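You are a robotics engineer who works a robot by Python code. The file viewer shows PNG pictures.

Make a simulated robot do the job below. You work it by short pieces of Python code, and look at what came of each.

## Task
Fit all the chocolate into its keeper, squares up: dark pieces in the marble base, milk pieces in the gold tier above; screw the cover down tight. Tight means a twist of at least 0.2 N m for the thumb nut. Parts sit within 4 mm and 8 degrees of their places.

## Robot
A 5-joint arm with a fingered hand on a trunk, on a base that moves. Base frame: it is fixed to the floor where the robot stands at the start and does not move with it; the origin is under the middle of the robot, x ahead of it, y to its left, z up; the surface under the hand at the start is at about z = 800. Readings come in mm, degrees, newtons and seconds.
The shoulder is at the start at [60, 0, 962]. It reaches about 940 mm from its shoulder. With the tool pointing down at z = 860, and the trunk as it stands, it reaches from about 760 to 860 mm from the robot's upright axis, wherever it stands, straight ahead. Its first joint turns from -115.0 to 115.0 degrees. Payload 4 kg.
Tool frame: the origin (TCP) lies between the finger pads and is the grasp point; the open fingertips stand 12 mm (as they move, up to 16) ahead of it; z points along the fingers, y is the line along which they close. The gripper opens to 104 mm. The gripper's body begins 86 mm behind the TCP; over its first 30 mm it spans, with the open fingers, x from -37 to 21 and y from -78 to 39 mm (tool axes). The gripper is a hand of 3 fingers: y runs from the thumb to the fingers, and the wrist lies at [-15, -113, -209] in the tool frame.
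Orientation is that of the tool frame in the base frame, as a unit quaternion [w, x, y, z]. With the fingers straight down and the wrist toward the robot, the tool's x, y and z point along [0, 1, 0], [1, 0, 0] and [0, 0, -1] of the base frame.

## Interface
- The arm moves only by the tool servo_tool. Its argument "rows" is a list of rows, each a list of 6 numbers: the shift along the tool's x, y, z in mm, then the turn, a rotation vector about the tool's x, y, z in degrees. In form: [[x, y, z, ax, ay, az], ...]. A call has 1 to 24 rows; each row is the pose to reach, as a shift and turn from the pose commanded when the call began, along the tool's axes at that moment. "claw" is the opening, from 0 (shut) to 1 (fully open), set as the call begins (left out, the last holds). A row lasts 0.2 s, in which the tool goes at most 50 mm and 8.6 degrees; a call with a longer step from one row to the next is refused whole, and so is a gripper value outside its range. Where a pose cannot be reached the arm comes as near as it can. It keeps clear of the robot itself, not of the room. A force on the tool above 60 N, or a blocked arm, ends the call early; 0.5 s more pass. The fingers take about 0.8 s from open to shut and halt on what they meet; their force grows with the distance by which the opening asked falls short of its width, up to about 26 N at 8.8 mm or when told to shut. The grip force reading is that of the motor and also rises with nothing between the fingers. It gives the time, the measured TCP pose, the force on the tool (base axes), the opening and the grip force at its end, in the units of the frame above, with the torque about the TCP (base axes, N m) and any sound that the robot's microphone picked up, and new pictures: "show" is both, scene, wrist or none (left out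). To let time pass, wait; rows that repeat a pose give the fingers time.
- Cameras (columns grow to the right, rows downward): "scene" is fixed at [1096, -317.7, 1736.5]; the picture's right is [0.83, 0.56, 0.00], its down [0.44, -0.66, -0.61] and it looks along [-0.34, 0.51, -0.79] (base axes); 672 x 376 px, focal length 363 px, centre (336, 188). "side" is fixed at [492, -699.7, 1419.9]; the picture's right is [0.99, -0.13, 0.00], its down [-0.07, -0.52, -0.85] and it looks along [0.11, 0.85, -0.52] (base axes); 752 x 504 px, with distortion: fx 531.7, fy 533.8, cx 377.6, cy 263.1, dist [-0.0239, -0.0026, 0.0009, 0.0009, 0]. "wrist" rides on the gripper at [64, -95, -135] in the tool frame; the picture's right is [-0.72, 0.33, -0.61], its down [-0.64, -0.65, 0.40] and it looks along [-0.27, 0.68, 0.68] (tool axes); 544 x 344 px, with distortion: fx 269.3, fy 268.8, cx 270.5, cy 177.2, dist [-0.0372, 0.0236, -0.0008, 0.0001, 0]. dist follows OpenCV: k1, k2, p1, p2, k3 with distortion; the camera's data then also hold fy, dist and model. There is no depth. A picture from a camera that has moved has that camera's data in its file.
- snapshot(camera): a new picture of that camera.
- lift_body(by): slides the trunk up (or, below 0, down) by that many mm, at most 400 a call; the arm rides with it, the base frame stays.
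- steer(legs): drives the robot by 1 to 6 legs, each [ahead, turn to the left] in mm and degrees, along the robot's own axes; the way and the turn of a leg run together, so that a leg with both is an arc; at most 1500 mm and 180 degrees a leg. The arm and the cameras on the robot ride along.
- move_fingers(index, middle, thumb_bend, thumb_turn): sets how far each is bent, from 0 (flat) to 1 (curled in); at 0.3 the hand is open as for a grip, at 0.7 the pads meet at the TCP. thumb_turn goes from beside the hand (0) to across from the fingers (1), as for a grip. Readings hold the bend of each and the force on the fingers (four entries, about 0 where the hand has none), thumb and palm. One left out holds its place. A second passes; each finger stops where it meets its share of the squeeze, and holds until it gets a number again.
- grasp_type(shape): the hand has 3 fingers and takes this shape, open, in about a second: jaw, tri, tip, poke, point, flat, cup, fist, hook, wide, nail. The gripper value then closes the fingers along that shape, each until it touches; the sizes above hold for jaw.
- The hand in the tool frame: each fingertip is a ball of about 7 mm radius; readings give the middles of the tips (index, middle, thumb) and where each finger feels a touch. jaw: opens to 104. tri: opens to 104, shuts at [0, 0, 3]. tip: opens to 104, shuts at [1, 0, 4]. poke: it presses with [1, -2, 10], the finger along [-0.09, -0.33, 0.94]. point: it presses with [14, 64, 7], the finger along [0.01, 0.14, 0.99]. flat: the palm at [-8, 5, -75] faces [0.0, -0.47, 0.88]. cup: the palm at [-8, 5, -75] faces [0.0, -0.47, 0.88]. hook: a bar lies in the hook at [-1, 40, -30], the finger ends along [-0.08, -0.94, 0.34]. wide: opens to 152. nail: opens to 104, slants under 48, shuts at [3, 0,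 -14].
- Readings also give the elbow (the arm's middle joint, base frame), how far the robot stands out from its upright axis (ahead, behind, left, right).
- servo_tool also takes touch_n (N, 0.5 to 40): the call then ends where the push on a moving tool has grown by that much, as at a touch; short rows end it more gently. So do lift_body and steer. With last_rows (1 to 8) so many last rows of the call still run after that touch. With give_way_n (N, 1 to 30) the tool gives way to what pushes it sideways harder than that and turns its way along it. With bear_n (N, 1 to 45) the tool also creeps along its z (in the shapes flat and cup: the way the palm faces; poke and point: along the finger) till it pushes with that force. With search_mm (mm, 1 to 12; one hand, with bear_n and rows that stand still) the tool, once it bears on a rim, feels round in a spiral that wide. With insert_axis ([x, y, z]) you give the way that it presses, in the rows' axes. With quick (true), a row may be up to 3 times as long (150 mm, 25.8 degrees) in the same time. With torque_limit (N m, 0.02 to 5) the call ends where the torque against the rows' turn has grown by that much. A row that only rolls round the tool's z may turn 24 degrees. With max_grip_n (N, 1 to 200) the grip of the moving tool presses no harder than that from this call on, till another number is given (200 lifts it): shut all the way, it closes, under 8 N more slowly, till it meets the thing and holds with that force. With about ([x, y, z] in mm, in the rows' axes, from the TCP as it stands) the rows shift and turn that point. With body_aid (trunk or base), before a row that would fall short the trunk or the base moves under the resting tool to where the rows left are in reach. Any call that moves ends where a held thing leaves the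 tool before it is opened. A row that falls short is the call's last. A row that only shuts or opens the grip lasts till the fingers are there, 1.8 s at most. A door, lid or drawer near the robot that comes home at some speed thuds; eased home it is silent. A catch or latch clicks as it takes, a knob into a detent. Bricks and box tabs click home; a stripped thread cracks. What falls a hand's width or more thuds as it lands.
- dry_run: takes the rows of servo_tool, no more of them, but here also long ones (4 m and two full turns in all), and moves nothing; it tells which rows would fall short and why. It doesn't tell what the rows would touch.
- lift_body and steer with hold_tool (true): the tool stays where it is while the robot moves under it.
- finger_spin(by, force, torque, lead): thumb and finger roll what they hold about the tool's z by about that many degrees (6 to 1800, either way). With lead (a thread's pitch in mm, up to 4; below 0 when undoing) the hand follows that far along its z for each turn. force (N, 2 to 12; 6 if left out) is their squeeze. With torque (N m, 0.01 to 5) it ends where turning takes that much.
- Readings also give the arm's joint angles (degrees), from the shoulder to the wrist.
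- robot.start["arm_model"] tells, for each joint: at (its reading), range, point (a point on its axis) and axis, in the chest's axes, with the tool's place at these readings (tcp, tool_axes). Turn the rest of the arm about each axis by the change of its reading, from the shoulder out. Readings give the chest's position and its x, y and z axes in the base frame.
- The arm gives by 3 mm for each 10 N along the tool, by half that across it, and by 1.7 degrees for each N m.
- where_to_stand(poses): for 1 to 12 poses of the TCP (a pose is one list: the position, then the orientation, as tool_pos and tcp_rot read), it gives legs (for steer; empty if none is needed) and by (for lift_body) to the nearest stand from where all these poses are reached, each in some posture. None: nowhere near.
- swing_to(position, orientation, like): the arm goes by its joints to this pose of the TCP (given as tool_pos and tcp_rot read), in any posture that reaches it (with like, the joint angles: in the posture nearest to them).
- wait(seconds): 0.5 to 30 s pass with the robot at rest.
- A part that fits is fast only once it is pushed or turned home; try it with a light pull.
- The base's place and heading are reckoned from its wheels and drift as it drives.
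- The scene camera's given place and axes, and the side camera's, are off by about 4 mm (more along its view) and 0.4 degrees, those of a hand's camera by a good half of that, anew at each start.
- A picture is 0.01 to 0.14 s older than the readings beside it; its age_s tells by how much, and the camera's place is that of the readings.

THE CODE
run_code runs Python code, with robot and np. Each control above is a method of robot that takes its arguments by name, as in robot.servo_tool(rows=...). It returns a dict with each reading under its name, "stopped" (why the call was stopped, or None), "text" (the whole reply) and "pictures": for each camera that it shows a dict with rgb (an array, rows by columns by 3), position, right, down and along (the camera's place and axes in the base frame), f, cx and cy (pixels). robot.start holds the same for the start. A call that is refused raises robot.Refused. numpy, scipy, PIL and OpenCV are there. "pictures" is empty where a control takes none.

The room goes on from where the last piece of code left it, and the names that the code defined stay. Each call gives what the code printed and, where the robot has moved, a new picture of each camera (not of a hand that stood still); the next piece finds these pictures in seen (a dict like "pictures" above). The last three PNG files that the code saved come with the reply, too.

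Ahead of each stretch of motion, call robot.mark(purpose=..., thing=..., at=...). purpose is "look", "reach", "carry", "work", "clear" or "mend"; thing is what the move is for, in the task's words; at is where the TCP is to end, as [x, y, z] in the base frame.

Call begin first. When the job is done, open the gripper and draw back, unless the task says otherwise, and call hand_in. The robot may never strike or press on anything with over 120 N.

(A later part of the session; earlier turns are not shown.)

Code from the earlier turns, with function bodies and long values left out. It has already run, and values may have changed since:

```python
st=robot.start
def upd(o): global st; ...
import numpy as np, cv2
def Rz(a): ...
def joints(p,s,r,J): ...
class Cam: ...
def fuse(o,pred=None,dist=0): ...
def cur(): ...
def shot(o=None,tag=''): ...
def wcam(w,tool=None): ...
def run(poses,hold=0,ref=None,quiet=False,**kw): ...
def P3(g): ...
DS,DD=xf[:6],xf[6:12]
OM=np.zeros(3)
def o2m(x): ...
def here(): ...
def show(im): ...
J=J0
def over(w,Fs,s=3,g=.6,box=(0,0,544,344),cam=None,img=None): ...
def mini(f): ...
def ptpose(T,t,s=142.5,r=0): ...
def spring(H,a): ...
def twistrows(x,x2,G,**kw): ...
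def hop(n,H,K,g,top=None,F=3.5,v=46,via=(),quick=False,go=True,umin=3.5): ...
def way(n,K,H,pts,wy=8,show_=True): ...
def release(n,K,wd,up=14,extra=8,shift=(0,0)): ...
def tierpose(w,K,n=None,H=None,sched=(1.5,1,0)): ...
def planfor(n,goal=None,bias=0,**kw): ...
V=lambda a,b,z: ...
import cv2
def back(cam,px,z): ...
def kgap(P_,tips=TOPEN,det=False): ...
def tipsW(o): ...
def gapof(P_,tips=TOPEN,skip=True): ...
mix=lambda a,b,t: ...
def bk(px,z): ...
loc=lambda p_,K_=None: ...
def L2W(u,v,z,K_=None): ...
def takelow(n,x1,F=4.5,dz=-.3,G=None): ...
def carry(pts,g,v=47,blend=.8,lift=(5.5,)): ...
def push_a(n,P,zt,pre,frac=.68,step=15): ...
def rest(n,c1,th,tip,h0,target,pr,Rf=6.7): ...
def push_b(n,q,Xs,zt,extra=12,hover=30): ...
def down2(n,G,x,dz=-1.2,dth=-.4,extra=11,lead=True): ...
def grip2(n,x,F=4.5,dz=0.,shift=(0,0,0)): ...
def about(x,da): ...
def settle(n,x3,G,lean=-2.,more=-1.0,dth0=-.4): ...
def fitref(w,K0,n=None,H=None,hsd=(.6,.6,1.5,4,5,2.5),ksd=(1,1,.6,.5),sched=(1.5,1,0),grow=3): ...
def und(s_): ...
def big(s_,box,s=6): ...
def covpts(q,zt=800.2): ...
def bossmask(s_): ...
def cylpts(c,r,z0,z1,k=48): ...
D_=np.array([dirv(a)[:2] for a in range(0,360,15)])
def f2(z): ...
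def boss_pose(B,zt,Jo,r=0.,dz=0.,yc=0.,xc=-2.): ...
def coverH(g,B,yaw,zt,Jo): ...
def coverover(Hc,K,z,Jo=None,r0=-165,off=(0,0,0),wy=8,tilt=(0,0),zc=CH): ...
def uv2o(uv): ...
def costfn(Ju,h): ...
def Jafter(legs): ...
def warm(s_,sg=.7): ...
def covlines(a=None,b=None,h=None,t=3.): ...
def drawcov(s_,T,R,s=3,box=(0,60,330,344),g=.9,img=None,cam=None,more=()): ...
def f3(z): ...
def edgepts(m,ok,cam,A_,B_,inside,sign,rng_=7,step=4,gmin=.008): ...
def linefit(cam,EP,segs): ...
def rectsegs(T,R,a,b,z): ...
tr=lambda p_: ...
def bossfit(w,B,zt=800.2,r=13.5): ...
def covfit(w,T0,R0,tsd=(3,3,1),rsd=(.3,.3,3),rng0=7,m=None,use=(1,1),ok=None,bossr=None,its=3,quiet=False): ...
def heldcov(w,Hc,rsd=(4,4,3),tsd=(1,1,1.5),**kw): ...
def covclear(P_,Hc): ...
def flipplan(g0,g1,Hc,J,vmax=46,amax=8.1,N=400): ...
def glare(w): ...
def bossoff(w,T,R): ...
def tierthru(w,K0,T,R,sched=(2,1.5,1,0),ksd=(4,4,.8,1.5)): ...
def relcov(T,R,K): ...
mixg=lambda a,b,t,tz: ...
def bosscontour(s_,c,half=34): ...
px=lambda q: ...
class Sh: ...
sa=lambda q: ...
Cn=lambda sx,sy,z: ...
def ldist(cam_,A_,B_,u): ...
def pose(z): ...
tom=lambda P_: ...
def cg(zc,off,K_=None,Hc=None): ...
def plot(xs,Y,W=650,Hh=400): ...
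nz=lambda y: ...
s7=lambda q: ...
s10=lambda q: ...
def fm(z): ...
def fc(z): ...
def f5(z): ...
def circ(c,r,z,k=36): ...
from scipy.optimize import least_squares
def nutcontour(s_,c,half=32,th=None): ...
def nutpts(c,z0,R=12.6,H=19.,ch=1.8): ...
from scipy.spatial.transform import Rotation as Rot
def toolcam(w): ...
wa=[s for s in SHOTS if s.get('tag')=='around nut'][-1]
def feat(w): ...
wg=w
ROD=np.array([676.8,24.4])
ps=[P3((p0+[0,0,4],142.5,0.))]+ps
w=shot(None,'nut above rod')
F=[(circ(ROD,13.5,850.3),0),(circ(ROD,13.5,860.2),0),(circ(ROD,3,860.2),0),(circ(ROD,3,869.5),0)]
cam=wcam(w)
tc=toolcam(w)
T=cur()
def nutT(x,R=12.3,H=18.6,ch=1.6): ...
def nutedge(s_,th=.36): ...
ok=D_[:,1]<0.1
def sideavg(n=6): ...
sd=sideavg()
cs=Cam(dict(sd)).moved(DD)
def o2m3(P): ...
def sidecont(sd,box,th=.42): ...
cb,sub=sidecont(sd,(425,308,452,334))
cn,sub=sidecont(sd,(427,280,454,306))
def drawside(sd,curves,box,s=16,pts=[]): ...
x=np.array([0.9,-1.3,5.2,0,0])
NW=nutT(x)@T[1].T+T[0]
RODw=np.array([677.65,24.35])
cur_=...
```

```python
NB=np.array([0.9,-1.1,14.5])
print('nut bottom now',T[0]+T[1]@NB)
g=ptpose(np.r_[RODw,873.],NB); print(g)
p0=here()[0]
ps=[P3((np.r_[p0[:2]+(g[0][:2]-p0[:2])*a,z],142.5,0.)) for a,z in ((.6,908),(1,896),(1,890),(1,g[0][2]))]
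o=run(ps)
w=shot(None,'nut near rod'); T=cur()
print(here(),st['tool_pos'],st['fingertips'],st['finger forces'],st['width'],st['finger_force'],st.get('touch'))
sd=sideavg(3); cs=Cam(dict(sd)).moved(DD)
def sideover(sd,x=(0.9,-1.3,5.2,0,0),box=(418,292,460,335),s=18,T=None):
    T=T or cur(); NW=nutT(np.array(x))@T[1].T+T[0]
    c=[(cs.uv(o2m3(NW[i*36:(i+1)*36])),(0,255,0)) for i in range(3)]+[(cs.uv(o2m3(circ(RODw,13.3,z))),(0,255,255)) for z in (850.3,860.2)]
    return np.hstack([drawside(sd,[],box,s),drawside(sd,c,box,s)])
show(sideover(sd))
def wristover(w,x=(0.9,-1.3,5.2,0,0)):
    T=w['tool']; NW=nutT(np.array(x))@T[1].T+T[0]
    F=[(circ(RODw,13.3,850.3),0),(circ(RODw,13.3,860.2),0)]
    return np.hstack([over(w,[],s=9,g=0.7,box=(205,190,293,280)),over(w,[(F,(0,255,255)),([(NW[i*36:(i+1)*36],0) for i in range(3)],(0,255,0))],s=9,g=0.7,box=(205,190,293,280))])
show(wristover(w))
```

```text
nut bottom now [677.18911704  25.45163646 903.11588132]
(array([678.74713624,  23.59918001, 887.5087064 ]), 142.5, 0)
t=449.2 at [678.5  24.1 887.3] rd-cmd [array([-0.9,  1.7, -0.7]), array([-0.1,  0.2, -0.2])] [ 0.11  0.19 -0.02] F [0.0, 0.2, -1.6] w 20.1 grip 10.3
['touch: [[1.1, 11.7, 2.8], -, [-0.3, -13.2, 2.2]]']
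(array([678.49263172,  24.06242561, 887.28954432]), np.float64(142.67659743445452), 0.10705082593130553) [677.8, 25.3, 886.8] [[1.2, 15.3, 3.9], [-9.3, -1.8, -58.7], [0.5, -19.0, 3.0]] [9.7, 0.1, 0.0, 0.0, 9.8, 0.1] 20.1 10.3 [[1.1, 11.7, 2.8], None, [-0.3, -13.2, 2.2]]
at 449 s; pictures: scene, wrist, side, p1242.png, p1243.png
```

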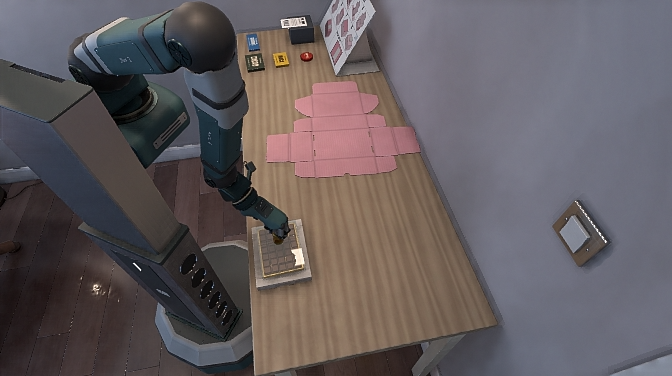

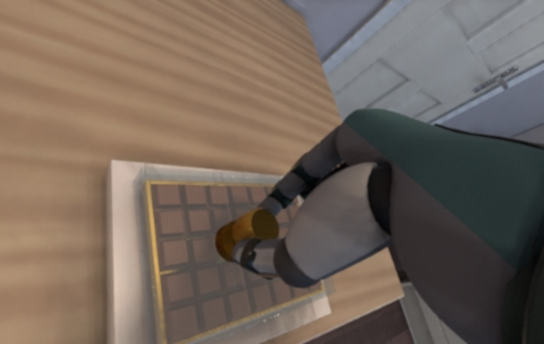

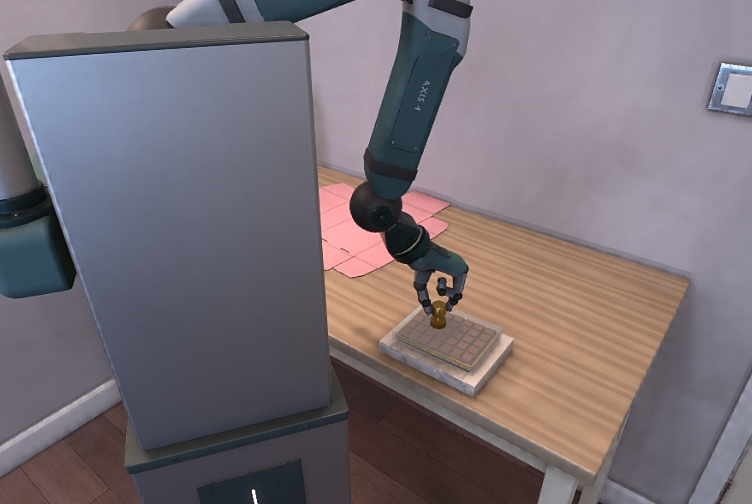

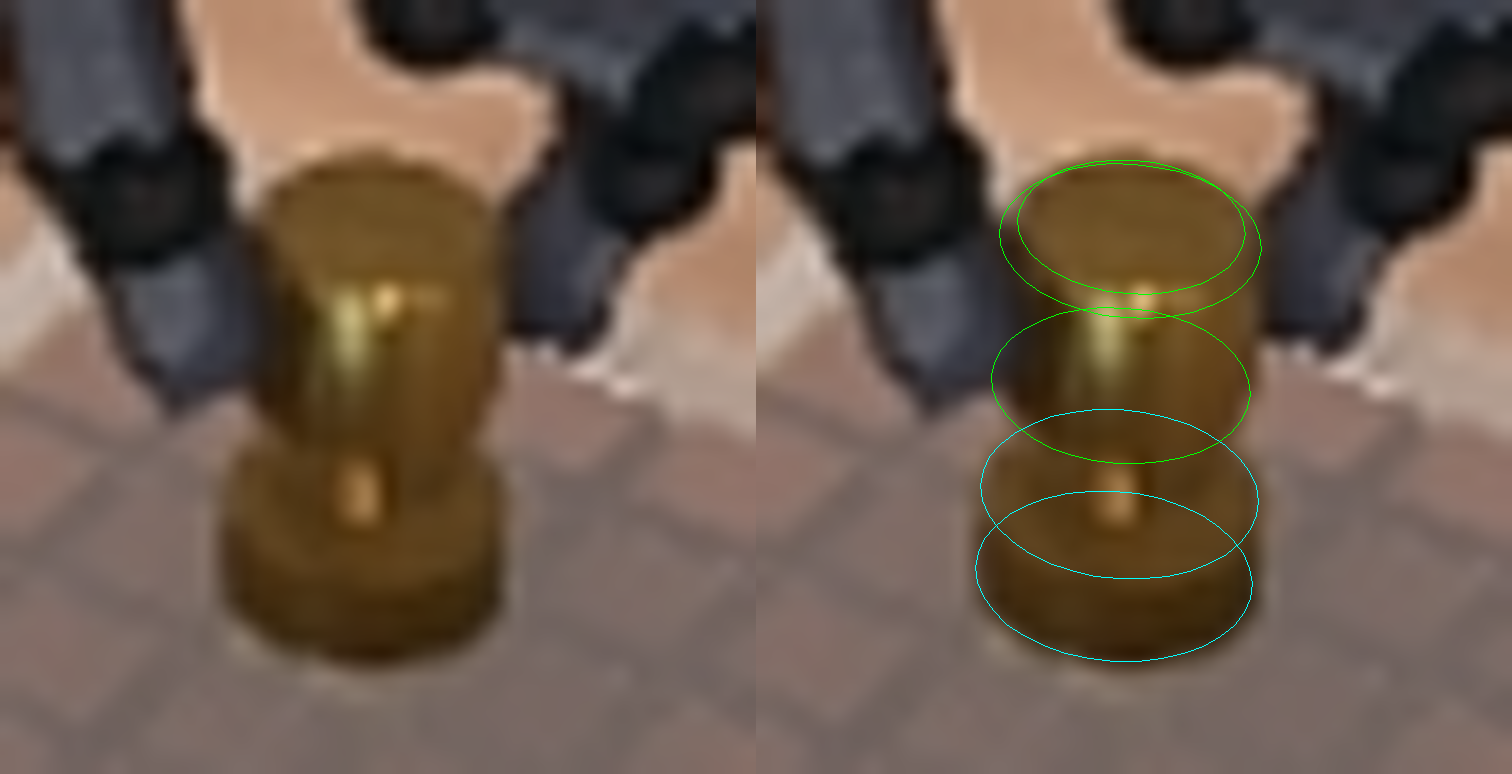

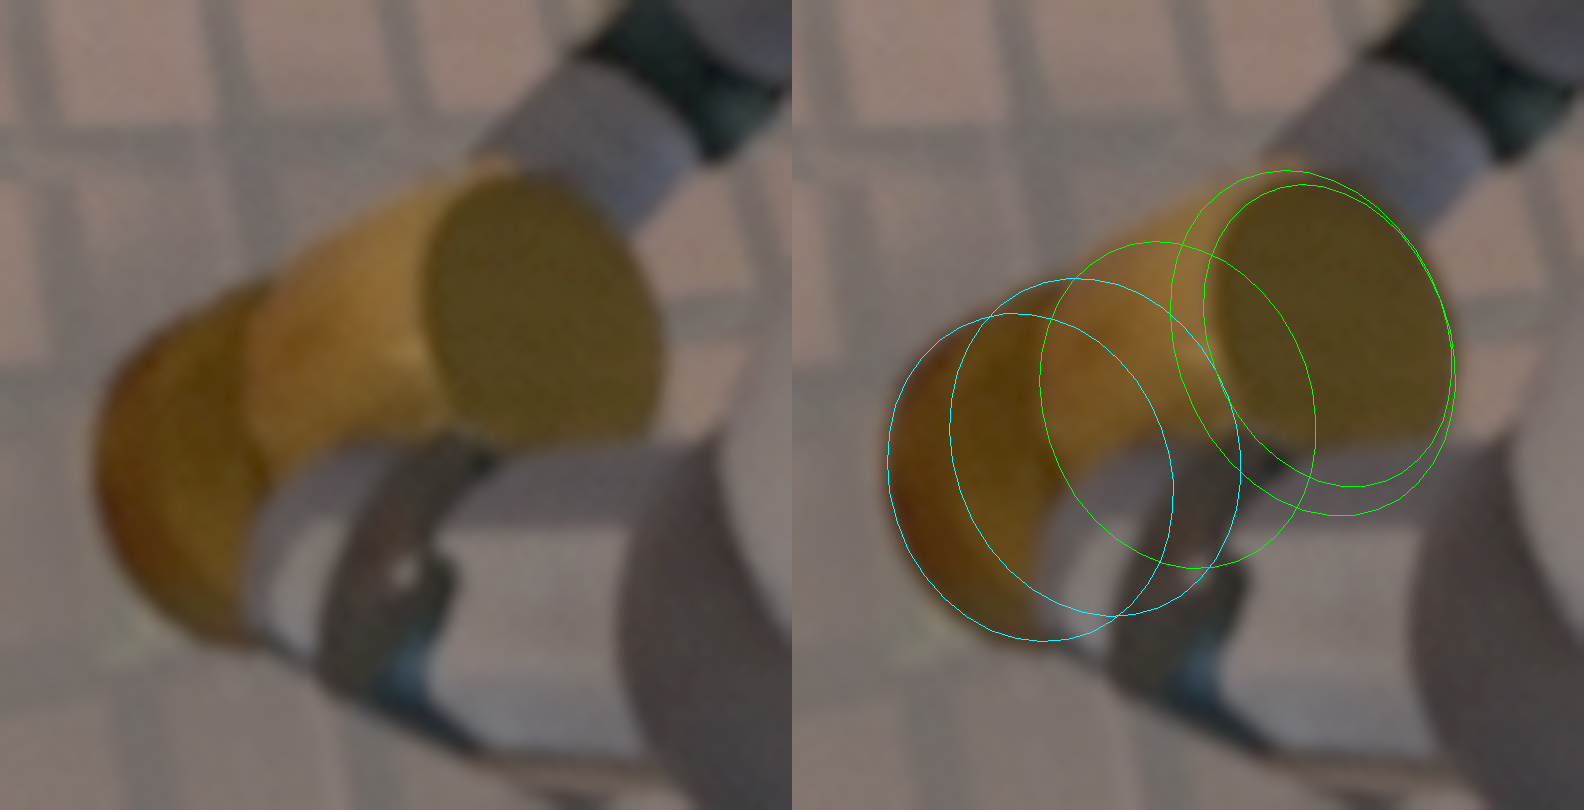

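```python
T=cur(); print(T[0]+T[1]@NB)
p0=here()[0]; xy=p0[:2]+[0.1,-0.35]
ps=[P3((np.r_[xy,p0[2]-d],142.5,0.)) for d in np.arange(2,12.1,1.25)]
o=run(ps,touch_n=2.5)
print(o['text'][:700])
w=shot(None,'nut on rod'); T=cur(); print('nut bottom',T[0]+T[1]@NB)
sd=sideavg(3); show(sideover(sd)); show(wristover(w))
```

```text
[677.34732451  24.84219625 872.78608855]
STOP: stopped in row 9: the force on the tool changed by as much as was asked; the commanded pose now lies on the row's line, as far along as the tool got
t=451.4 at [678.   23.5 878.2] rd-cmd [array([-0.5,  0.7,  2.2]), array([-0.7, -1.2,  3.6])] [ 0.17  0.32 -0.17] F [-0.4, -0.8, -2.1] w 20.6 grip 10.3
['touch: [[1.6, 10.3, 3.8], -, [-1.3, -14.4, 2.3]]', "stopped in row 9: the force on the tool changed by as much as was asked; the commanded pose now lies on the row's line, as far along as the tool got"]
time_s: 451.4
tool_pos: [678.1, 24.4, 877.5]
tcp_rot: [0.0, 0.655, 0.756, 0.002]
force: [-0.4, -0.8, -2.1]
torque: [0.0, -0.02, 0.01]
width: 20.6
finger_force: 10.3
shape: tip
bend: [0.64, 1.0, 0.61, 1.0]
finger forces: [8.9, 0.1, 0.0, 0.1, 9.7, 0.0]
fingertips: [[1.2, 15.3, 3.9], [-9.3, -1.8, -58.7], [0.4, -19.4, 2.6]]
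touch: [[1.6, 10.3, 3.8], -, [-1.3, -14.4, 2.3]]
joint angles: [95.9, 61.8, 0.0, 137.1, 0.0, -56.2, 0.2]
elbow: [645.5, 3.7, 1437.3]
joints allow a turn about the tool's z of: [0.0, 0.0]
trunk travel left (down, up): [-820.0, 170.0]
robot x, y, heading: [348.9, -103.2, 104.2]
stands out: [286.0, 286.0, 326.0, 394.0]
chest position: [348.0, -100.8, 1306.7]
chest axes: [[-0.245
nut bottom [676.82099469  24.26142486 863.69069329]
at 451 s; pictures: scene, wrist, side, p1244.png, p1245.png
```

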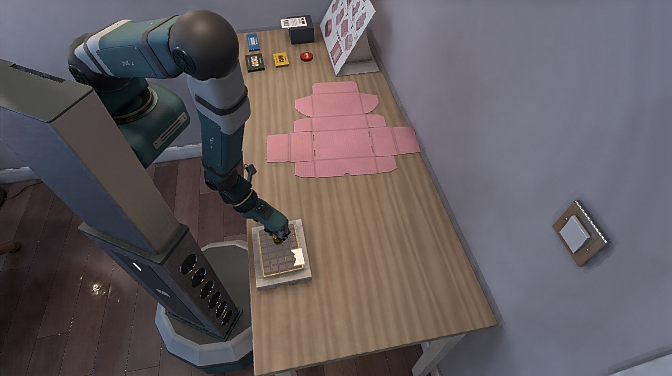

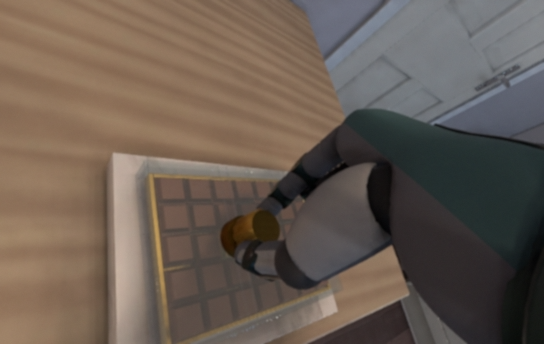

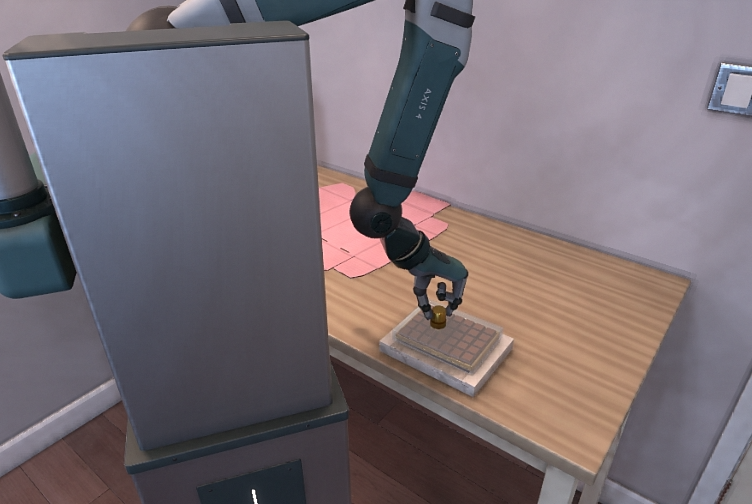

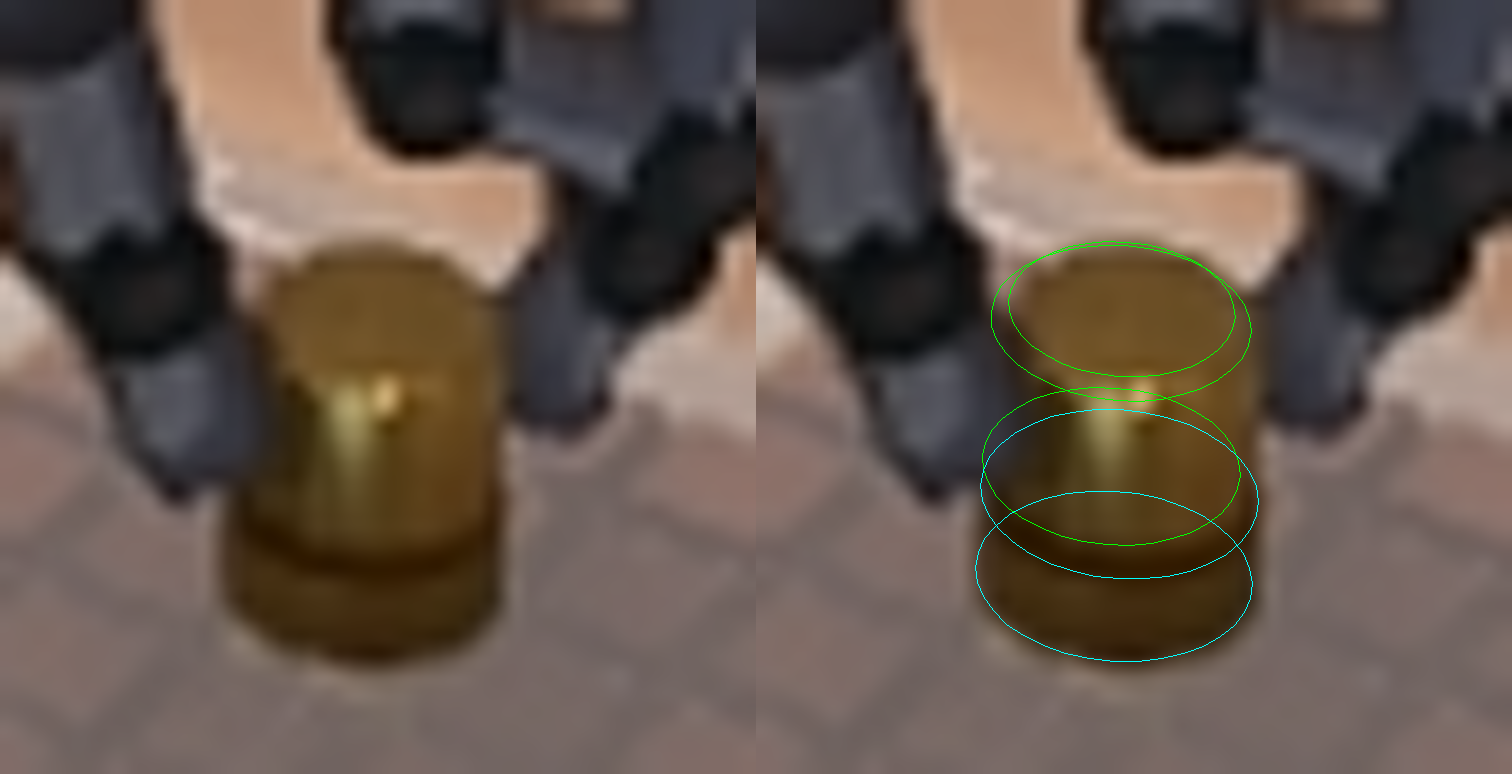

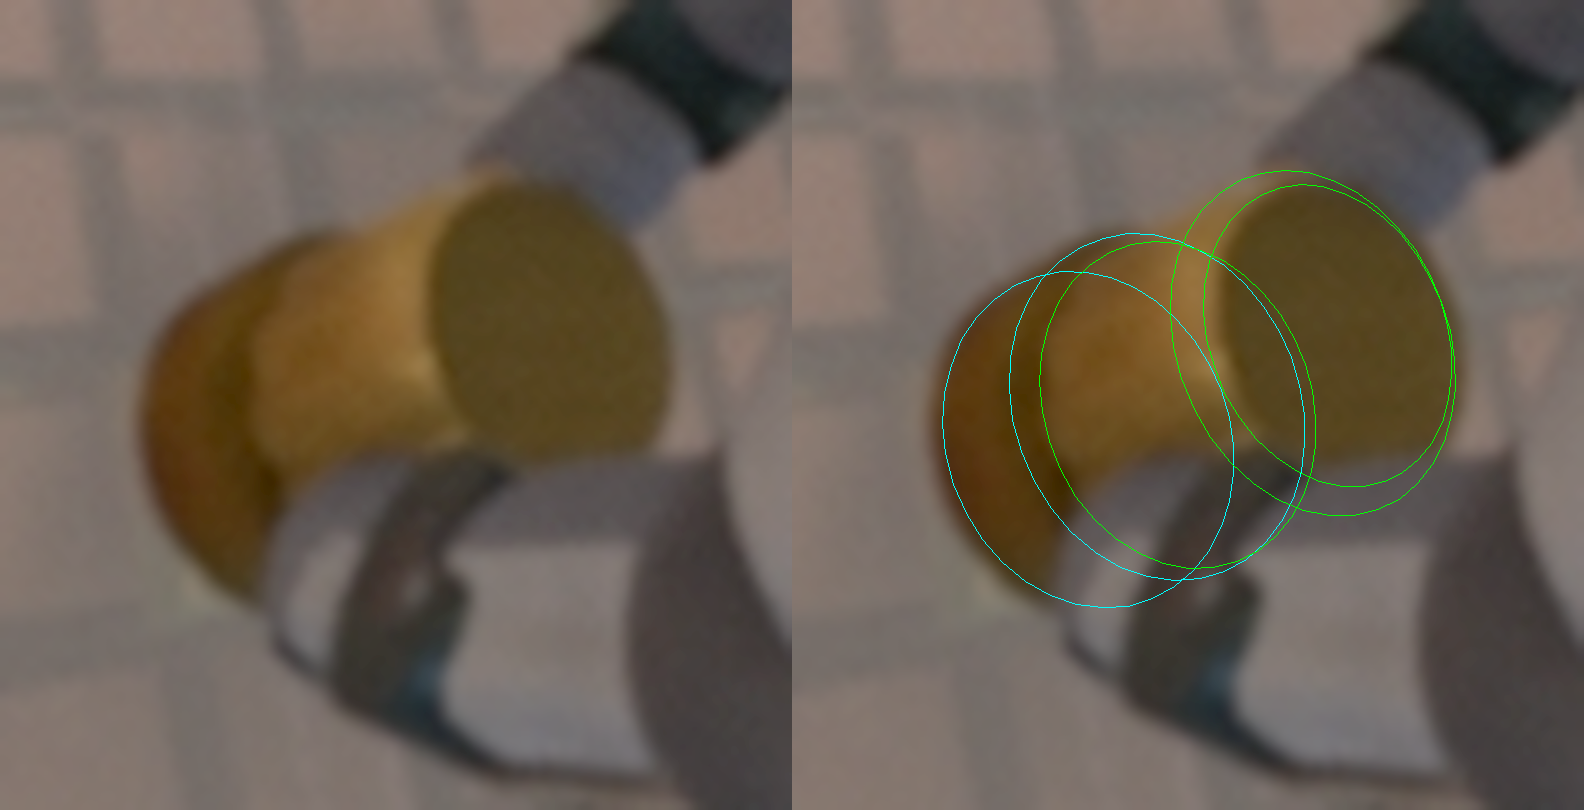

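```python
sd0=sd; w0=w
robot.mark(purpose='work',thing='thumb nut',at=[678.0,23.5,875.5])
o=robot.finger_spin(by=720,force=7,torque=0.28,lead=1.0); upd(o)
print(o['text'][:1800])
```

```text
time_s: 487.4
tool_pos: [677.7, 25.0, 876.6]
tcp_rot: [0.0, 0.655, 0.756, 0.002]
force: [-0.6, 0.5, -0.8]
torque: [-0.03, -0.03, -0.01]
width: 26.7
finger_force: 0.2
shape: tip
bend: [0.62, 0.96, 0.63, 1.0]
finger forces: [0.0, 0.1, 0.0, 0.1, 0.0, 0.0]
fingertips: [[7.7, 18.1, 4.0], [-9.0, -2.8, -51.5], [-8.0, -19.8, 2.4]]
joint angles: [95.9, 62.1, 0.0, 137.0, 0.0, -56.3, 0.2]
elbow: [648.8, 4.2, 1434.0]
trunk travel left (down, up): [-820.0, 170.0]
robot x, y, heading: [348.9, -103.1, 104.2]
stands out: [286.0, 286.0, 326.0, 396.0]
chest position: [348.0, -100.8, 1306.7]
chest axes: [[-0.2455, 0.9694, 0.0], [-0.9694, -0.2455, 0.0001], [0.0001, 0.0, 1.0]]
fingers rolled: 724.0
strokes: 18
at 487 s; pictures: scene, wrist, side
```

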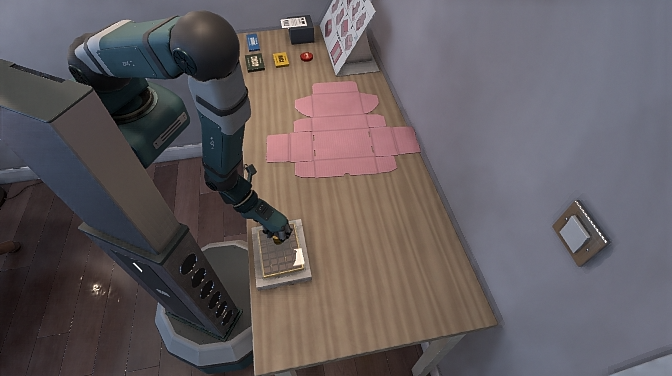

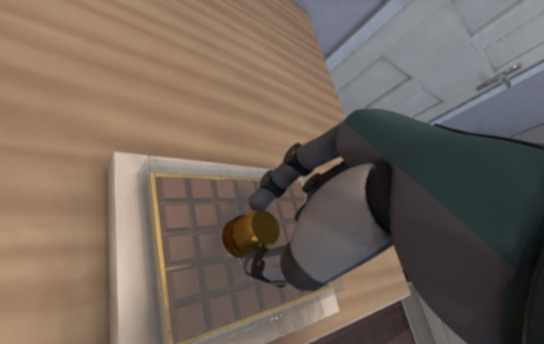

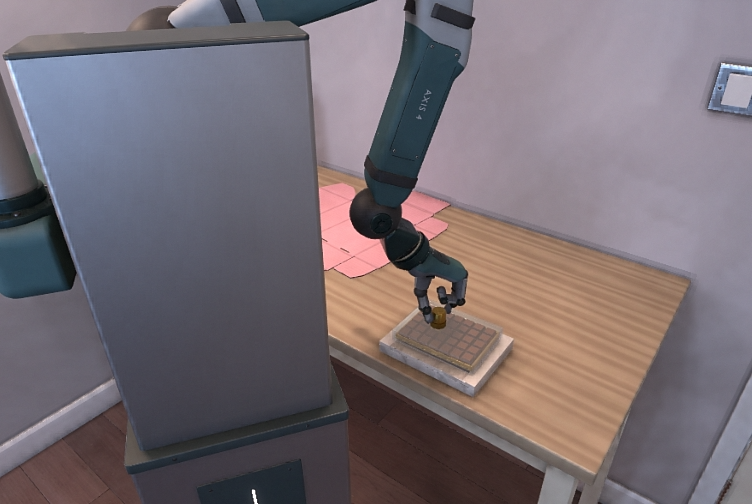

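```python
fuse(dict(o,pictures={}))
print(cur()[0])
w=shot(None,'nut spun 720')
sd=sideavg(4)
box=(422,298,456,335)
show(np.hstack([drawside(sd0,[],box,22),drawside(sd,[],box,22)]))
show(np.hstack([over(w0,[],s=9,g=0.7,box=(205,190,293,280)),over(w,[],s=9,g=0.7,box=(205,190,293,280))]))
for s_ in (sd0,sd):
    a=s_['rgb'].astype(float); print(np.round(a[302:332,437:441].mean(1).sum(-1)/3).astype(int))
```

```text
[677.7  25.  876.6]
[163 163 169 118  72  75  74  74  77  78  74 112 122  88  82  71  64  61  59  57  41  25  34  42  39  36  38  95 114 107]
[134 158 165 159 146  69  74  75  74  72  78  77  83  76  65  64  61  56  54  52  51  40  35  41  40  36  38  92 109 104]
at 487 s; pictures: p1246.png, p1247.png
```

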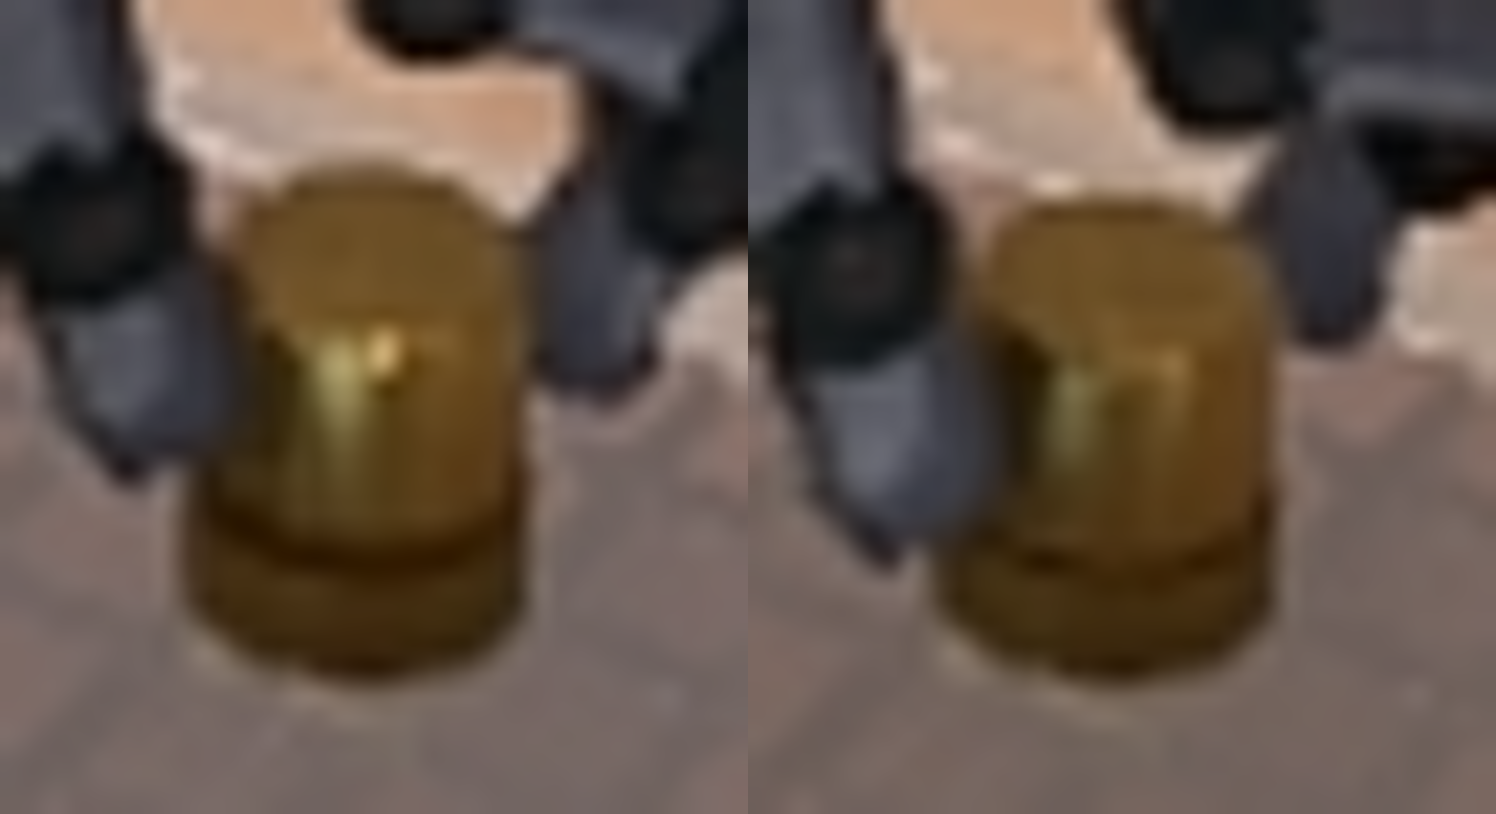

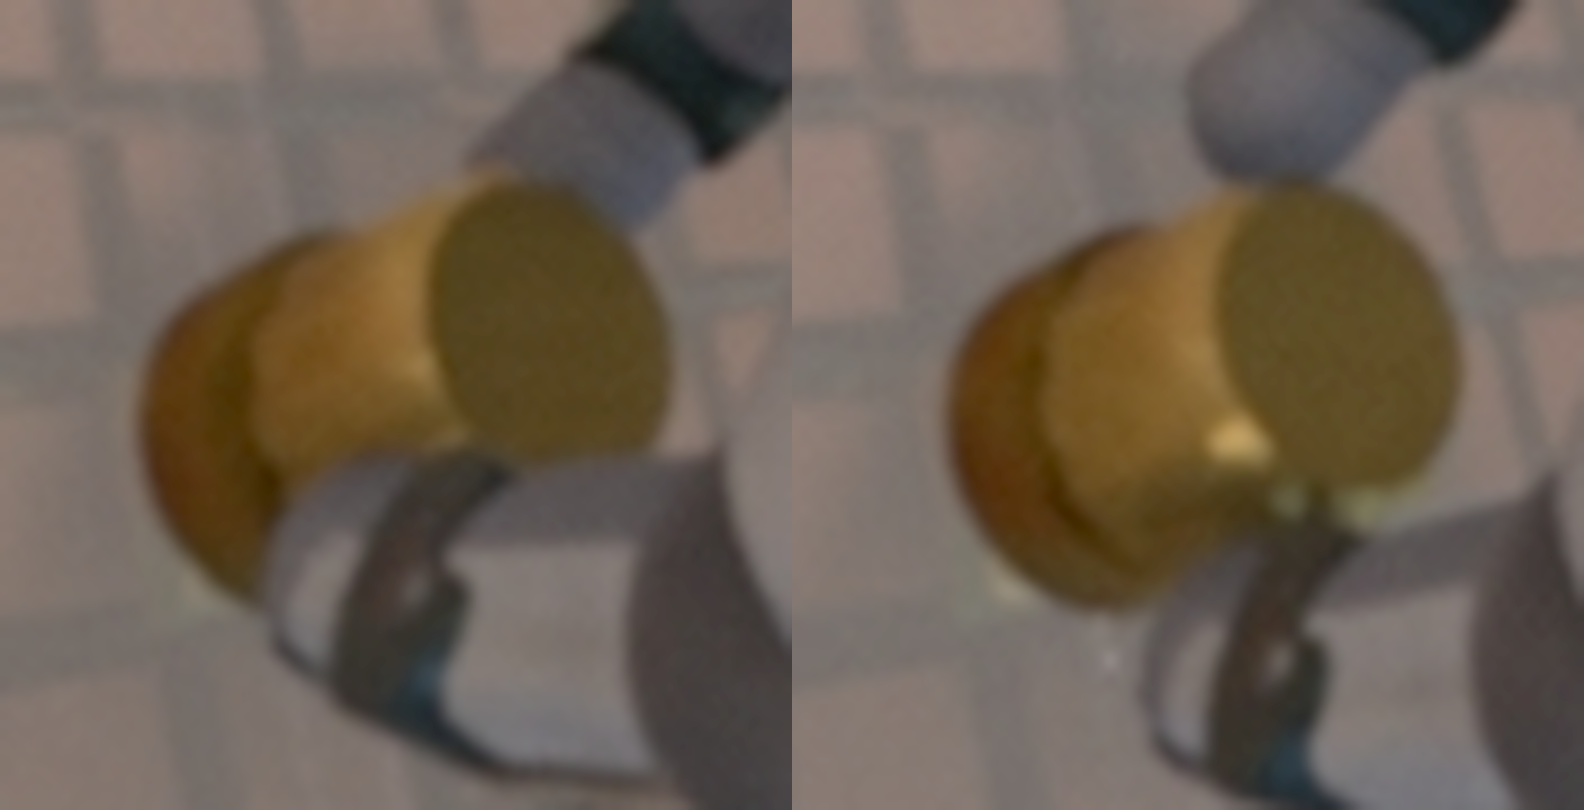

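```python
sd1=sd; w1=w
o=robot.finger_spin(by=720,force=7,torque=0.28,lead=1.0); upd(o)
print(o['text'][:1800])
fuse(dict(o,pictures={}))
w=shot(None,'nut spun 2')
sd=sideavg(4)
show(np.hstack([drawside(sd1,[],box,22),drawside(sd,[],box,22)]))
show(np.hstack([over(w1,[],s=9,g=0.7,box=(205,190,293,280)),over(w,[],s=9,g=0.7,box=(205,190,293,280))]))
for s_ in (sd1,sd):
    a=s_['rgb'].astype(float); print(np.round(a[302:332,437:441].mean(1).sum(-1)/3).astype(int))
```

```text
time_s: 520.0
tool_pos: [678.1, 23.1, 875.1]
tcp_rot: [0.0, 0.656, 0.755, 0.002]
force: [-1.2, -0.3, 0.1]
mean force: [-0.39, -0.02, 0.04]
torque: [-0.02, 0.02, -0.02]
width: 23.4
finger_force: 9.1
shape: tip
bend: [0.63, 1.0, 0.6, 1.0]
finger forces: [7.3, 0.0, 0.1, 0.0, 7.9, 0.1]
fingertips: [[0.8, 15.7, 4.3], [-8.9, -2.5, -58.4], [1.4, -19.1, 2.3]]
touch: [[1.8, 11.1, 2.8], -, [0.0, -13.9, 2.3]]
joint angles: [96.1, 62.5, 0.0, 136.8, 0.0, -56.4, 0.1]
elbow: [648.7, 4.1, 1429.4]
trunk travel left (down, up): [-820.0, 170.0]
robot x, y, heading: [348.9, -103.2, 104.2]
stands out: [286.0, 286.0, 326.0, 395.0]
chest position: [348.0, -100.7, 1306.7]
chest axes: [[-0.2454, 0.9694, 0.0], [-0.9694, -0.2454, 0.0001], [0.0001, 0.0, 1.0]]
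fingers rolled: 454.0
strokes: 12
stopped: the wrist has no room to roll
[134 158 165 159 146  69  74  75  74  72  78  77  83  76  65  64  61  56  54  52  51  40  35  41  40  36  38  92 109 104]
[ 97 150 168 160 163 127  71  74  75  73  80  78  83 115 106  86  78  67  61  58  54  51  39  42  41  37  33  94 113 107]
at 520 s; pictures: scene, wrist, side, p1248.png, p1249.png
```

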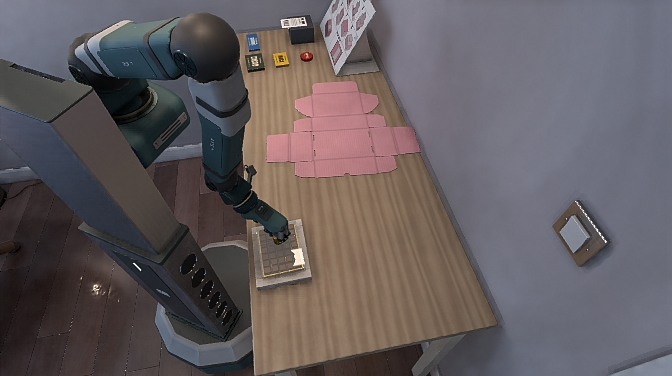

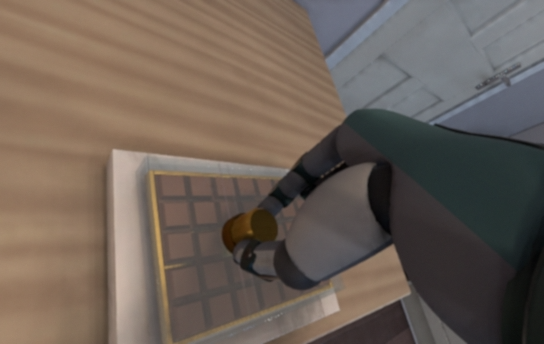

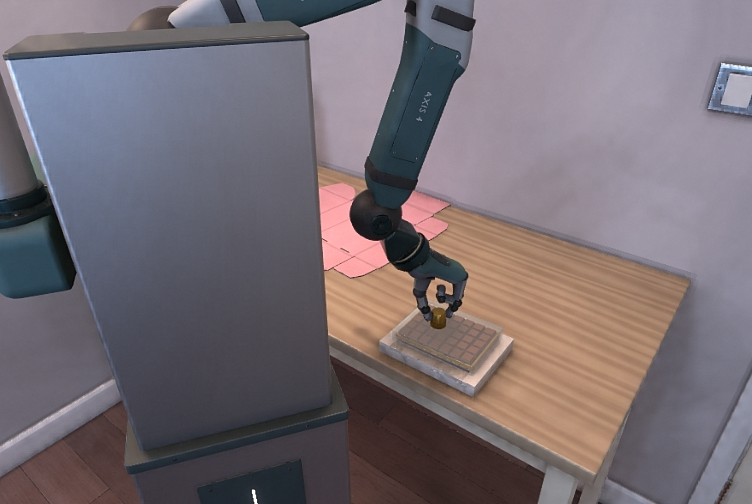

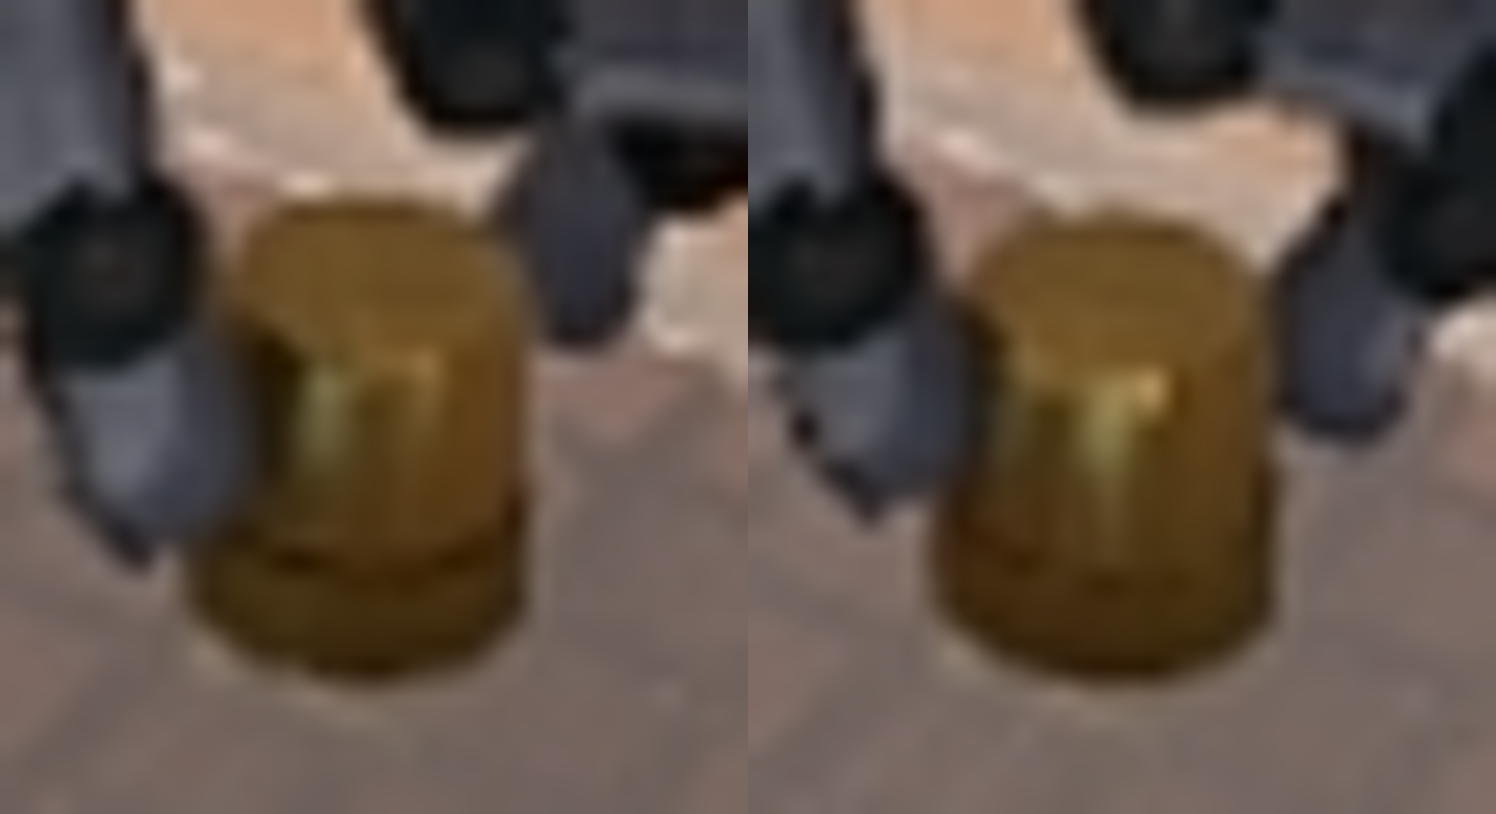

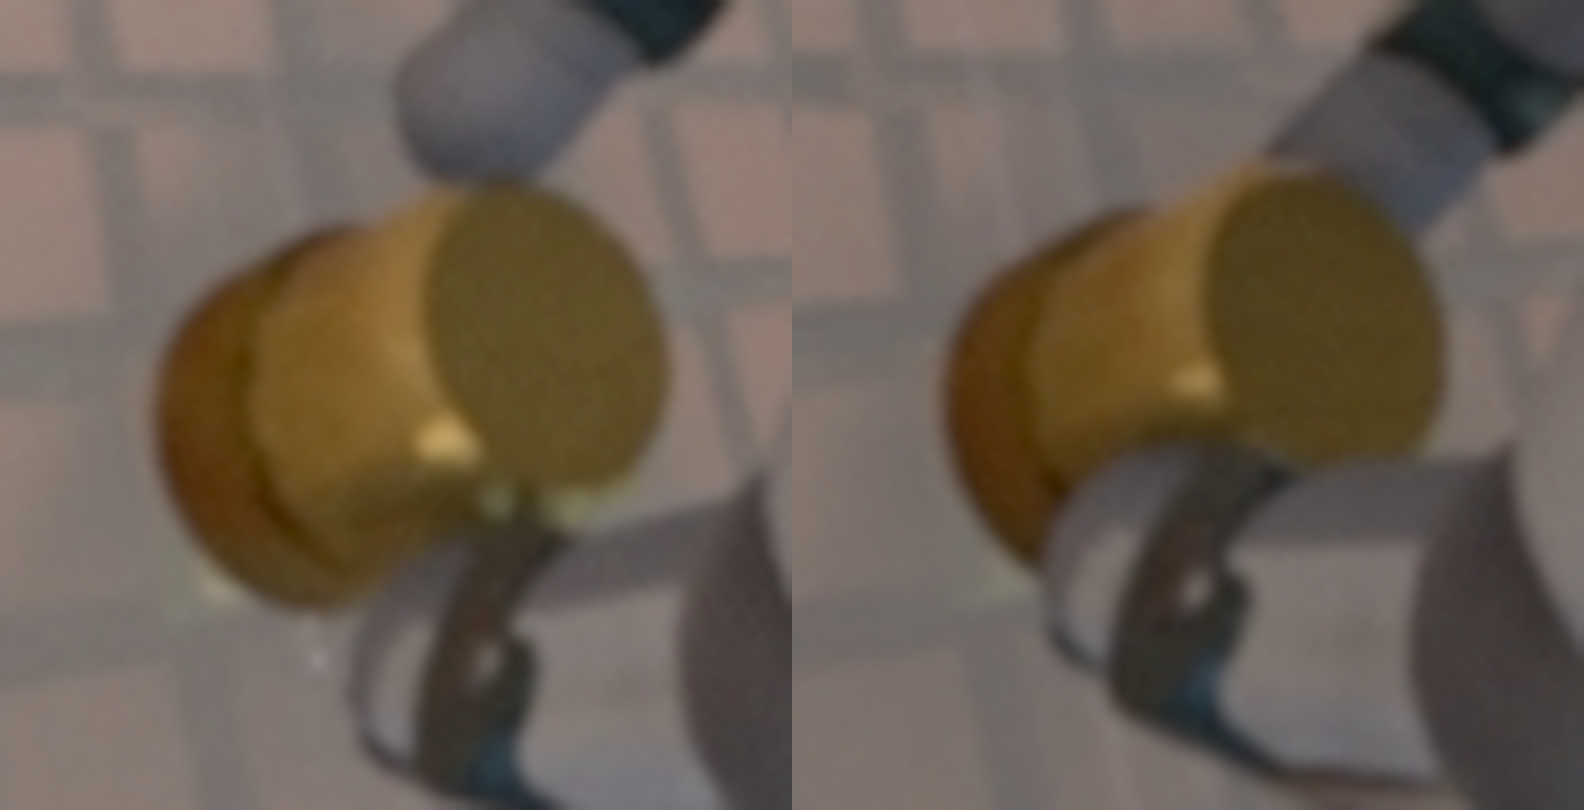

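```python
s_=robot.snapshot(camera='scene'); print(s_.keys()); print(s_['text'][:300])
g0=here(); T=cur(); print(g0,T[0])
tp=np.array([1.0,-1.5,2.8]); Cw=T[0]+T[1]@tp; print(Cw)
fs=lambda r:180-np.degrees(np.arctan(np.tan(np.radians(37.5))*np.cos(np.radians(r))))
for r_ in (-30,-20,-10,0,10,20,30):
    g=ptpose(Cw,tp,fs(r_),r_); R=P3(g)[1]
    print(r_,g[0].round(1),round(g[1],1),'y axis',R[:,1].round(3),'heading',np.degrees(np.arctan2(R[1,1],R[0,1])).round(1),'z',R[:,2].round(2),np.round(joints(*g,J),1))
print(mini(run))
```

```text
dict_keys(['stopped', 'text', 'taken', 'pictures'])
taken
(array([678.1,  23.1, 875.1]), np.float64(142.81026406231192), 0.1379799689528966) [678.1  23.1 875.1]
[676.48240462  23.88920044 872.29811709]
-30 [678.1  24.8 875.1] 146.4 y axis [ 0.81   0.574 -0.119] heading 35.3 z [ 0.07 -0.29 -0.95] [ 11.6  60.  135.5 -49.1 -30. ]
-20 [678.1  24.2 875.2] 144.2 y axis [ 0.895  0.443 -0.05 ] heading 26.3 z [ 0.05 -0.2  -0.98] [ 10.5  61.1 136.2 -53.  -20. ]
-10 [678.1  23.7 875.2] 142.9 y axis [ 0.955  0.297 -0.006] heading 17.3 z [ 0.03 -0.1  -0.99] [  9.3  61.9 136.6 -55.5 -10. ]
0 [678.1  23.1 875.1] 142.5 y axis [0.99  0.142 0.008] heading 8.2 z [ 0.01  0.   -1.  ] [  8.2  62.5 136.8 -56.8   0. ]
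10 [678.   22.6 875. ] 142.9 y axis [ 1.    -0.015 -0.006] heading -0.9 z [-0.    0.1  -0.99] [  7.1  62.8 136.8 -56.7  10. ]
20 [677.8  22.1 874.8] 144.2 y axis [ 0.985 -0.168 -0.05 ] heading -9.7 z [-0.01  0.21 -0.98] [  6.2  62.8 136.7 -55.3  20. ]
30 [677.6  21.7 874.5] 146.4 y axis [ 0.943 -0.312 -0.119] heading -18.3 z [-0.02  0.3  -0.95] [  5.4  62.4 136.5 -52.4  30. ]
list poses call1 poses -1 [] build_list1 hold * + =>poses, ref; to_bool pop_jump_if_tr cur call0 =>ref, ref; 0 [] =>p0; int np .ceil|self len poses call1 24 / call1 call1 =>n; int np .ceil|self len poses call1 n / call1 call1 =>m; range n call1 get_iter for_iter =>i; poses, i m * i 1 + m * : =>ch; dict kw call1 =>k; i, n 1 - bool(==) pop_jump_if_fa 'wrist' k 'show' =>; upd robot .servo_tool () 'rows' rows_of ch, ref call2 build_map1 k dict_merge call1 call1 =>o, ch; -1 [] =>ref; o 'stopped' [] to_bool pop_jump_if_tr jump_backward print 'STOP:' o 'stopped' [] call2 jump_forward end_for fuse o o 'stopped' [] to_bool pop_jump_if_tr 'bear_n' kw contains_op pop_jump_if_tr 'give_way_n' kw contains_op pop_jump_if_fa None jump_forward poses -1 [] np .linalg .norm|self poses -1 [] 0 [] p0 - call1 call3 readings o call1 =>rs; len rs call1 1 bool(>) pop_jump_if_fa MS .pop|self call0 jump_forward None quiet to_bool pop_jump_if_tr print 't=%.1f' o 'time_s' [] % 'at' Est .p .round|self 1 call1 'rd-cmd' rs get_iter r swap build_list0 swap get_iter for_iter =>r, r; 0 [] poses -1 [] 0 [] - .round|self 1 call1 list_append jump_backward end_for swap =>r; rv Est .R poses -1 [] 1 [] .T @ call1 .round|self 2 call1 'F' o 'force' [] 'w' o 'width' [] 'grip' o 'finger_force' [] call12 o 'text' [] .split|self '\n' call1 get_iter l swap build_list0 swap get_iter for_iter =>l, l; .split|self ':' call1 0 [] KEYS contains_op pop_jump_if_tr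 jump_backward l .startswith|self 'joints allow' call1 to_bool pop_jump_if_fa jump_backward l list_append jump_backward end_for =>extra; =>l; extra to_bool pop_jump_if_fa print extra call1 o return_value swap swap =>r; reraise swap swap =>l; reraise
at 520 s; pictures: none, as the robot has not moved
```

```python
from scipy.optimize import brentq
yz0=T[1][2,1]
def twistpose(r_,Cw=Cw,tp=tp):
    s=brentq(lambda s:P3(ptpose(Cw,tp,s,r_))[1][2,1]-yz0,130,160); return ptpose(Cw,tp,s,r_)
for r_ in (0,10,20,30):
    g=twistpose(r_); R=P3(g)[1]; print(r_,g[0].round(1),round(g[1],1),R[:,1].round(3),np.degrees(np.arctan2(R[1,1],R[0,1])).round(1),np.round(joints(*g,J),1))
o=run([cur()],hold=2,claw=0,max_grip_n=200)
def rep(o): print({k:o.get(k) for k in ('time_s','stopped','tool_pos','force','mean force','torque','width','finger_force','finger forces','fingertips','touch','joint angles')},[l for l in o['text'].split('\n') if 'sound' in l or 'heard' in l])
rep(o)
```

```text
0 [678.1  23.1 875.1] 142.8 [0.99  0.142 0.003] 8.2 [  8.2  62.3 136.7 -56.2   0. ]
10 [678.   22.6 875. ] 142.4 [ 1.    -0.015  0.003] -0.9 [  7.1  63.1 137.  -57.7  10. ]
20 [677.7  22.1 874.8] 141.1 [ 0.986 -0.168  0.003] -9.7 [  6.2  64.7 137.4 -60.9  20. ]
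30 [677.3  21.7 874.6] 138.8 [ 0.95  -0.312  0.003] -18.2 [  5.4  67.1 137.8 -66.1  30. ]
t=520.9 at [678.3  22.9 874.8] rd-cmd [array([ 0. , -0.2,  0. ]), array([ 0.6, -0.4, -0.8])] [ 0.03 -0.06 -0.01] F [-1.2, 0.1, 0.0] w 18.4 grip 26.0
['mean force: [-0.37, -0.32, -0.24]', 'touch: [[0.6, 11.3, 2.5], -, [0.6, -13.9, 2.4]]']
{'time_s': 520.9, 'stopped': None, 'tool_pos': [678.1, 22.9, 875.1], 'force': [-1.2, 0.1, 0.0], 'mean force': [-0.37, -0.32, -0.24], 'torque': [-0.01, -0.02, -0.04], 'width': 18.4, 'finger_force': 26.0, 'finger forces': [22.8, 0.1, 0.1, 0.0, 23.5, 0.1], 'fingertips': [[-0.2, 14.5, 3.9], [-8.2, -2.0, -58.8], [1.1, -17.8, 3.3]], 'touch': [[0.6, 11.3, 2.5], None, [0.6, -13.9, 2.4]], 'joint angles': [96.1, 62.5, 0.0, 136.8, 0.0, -56.5, 0.1]} []
at 521 s; pictures: scene, wrist, side
```

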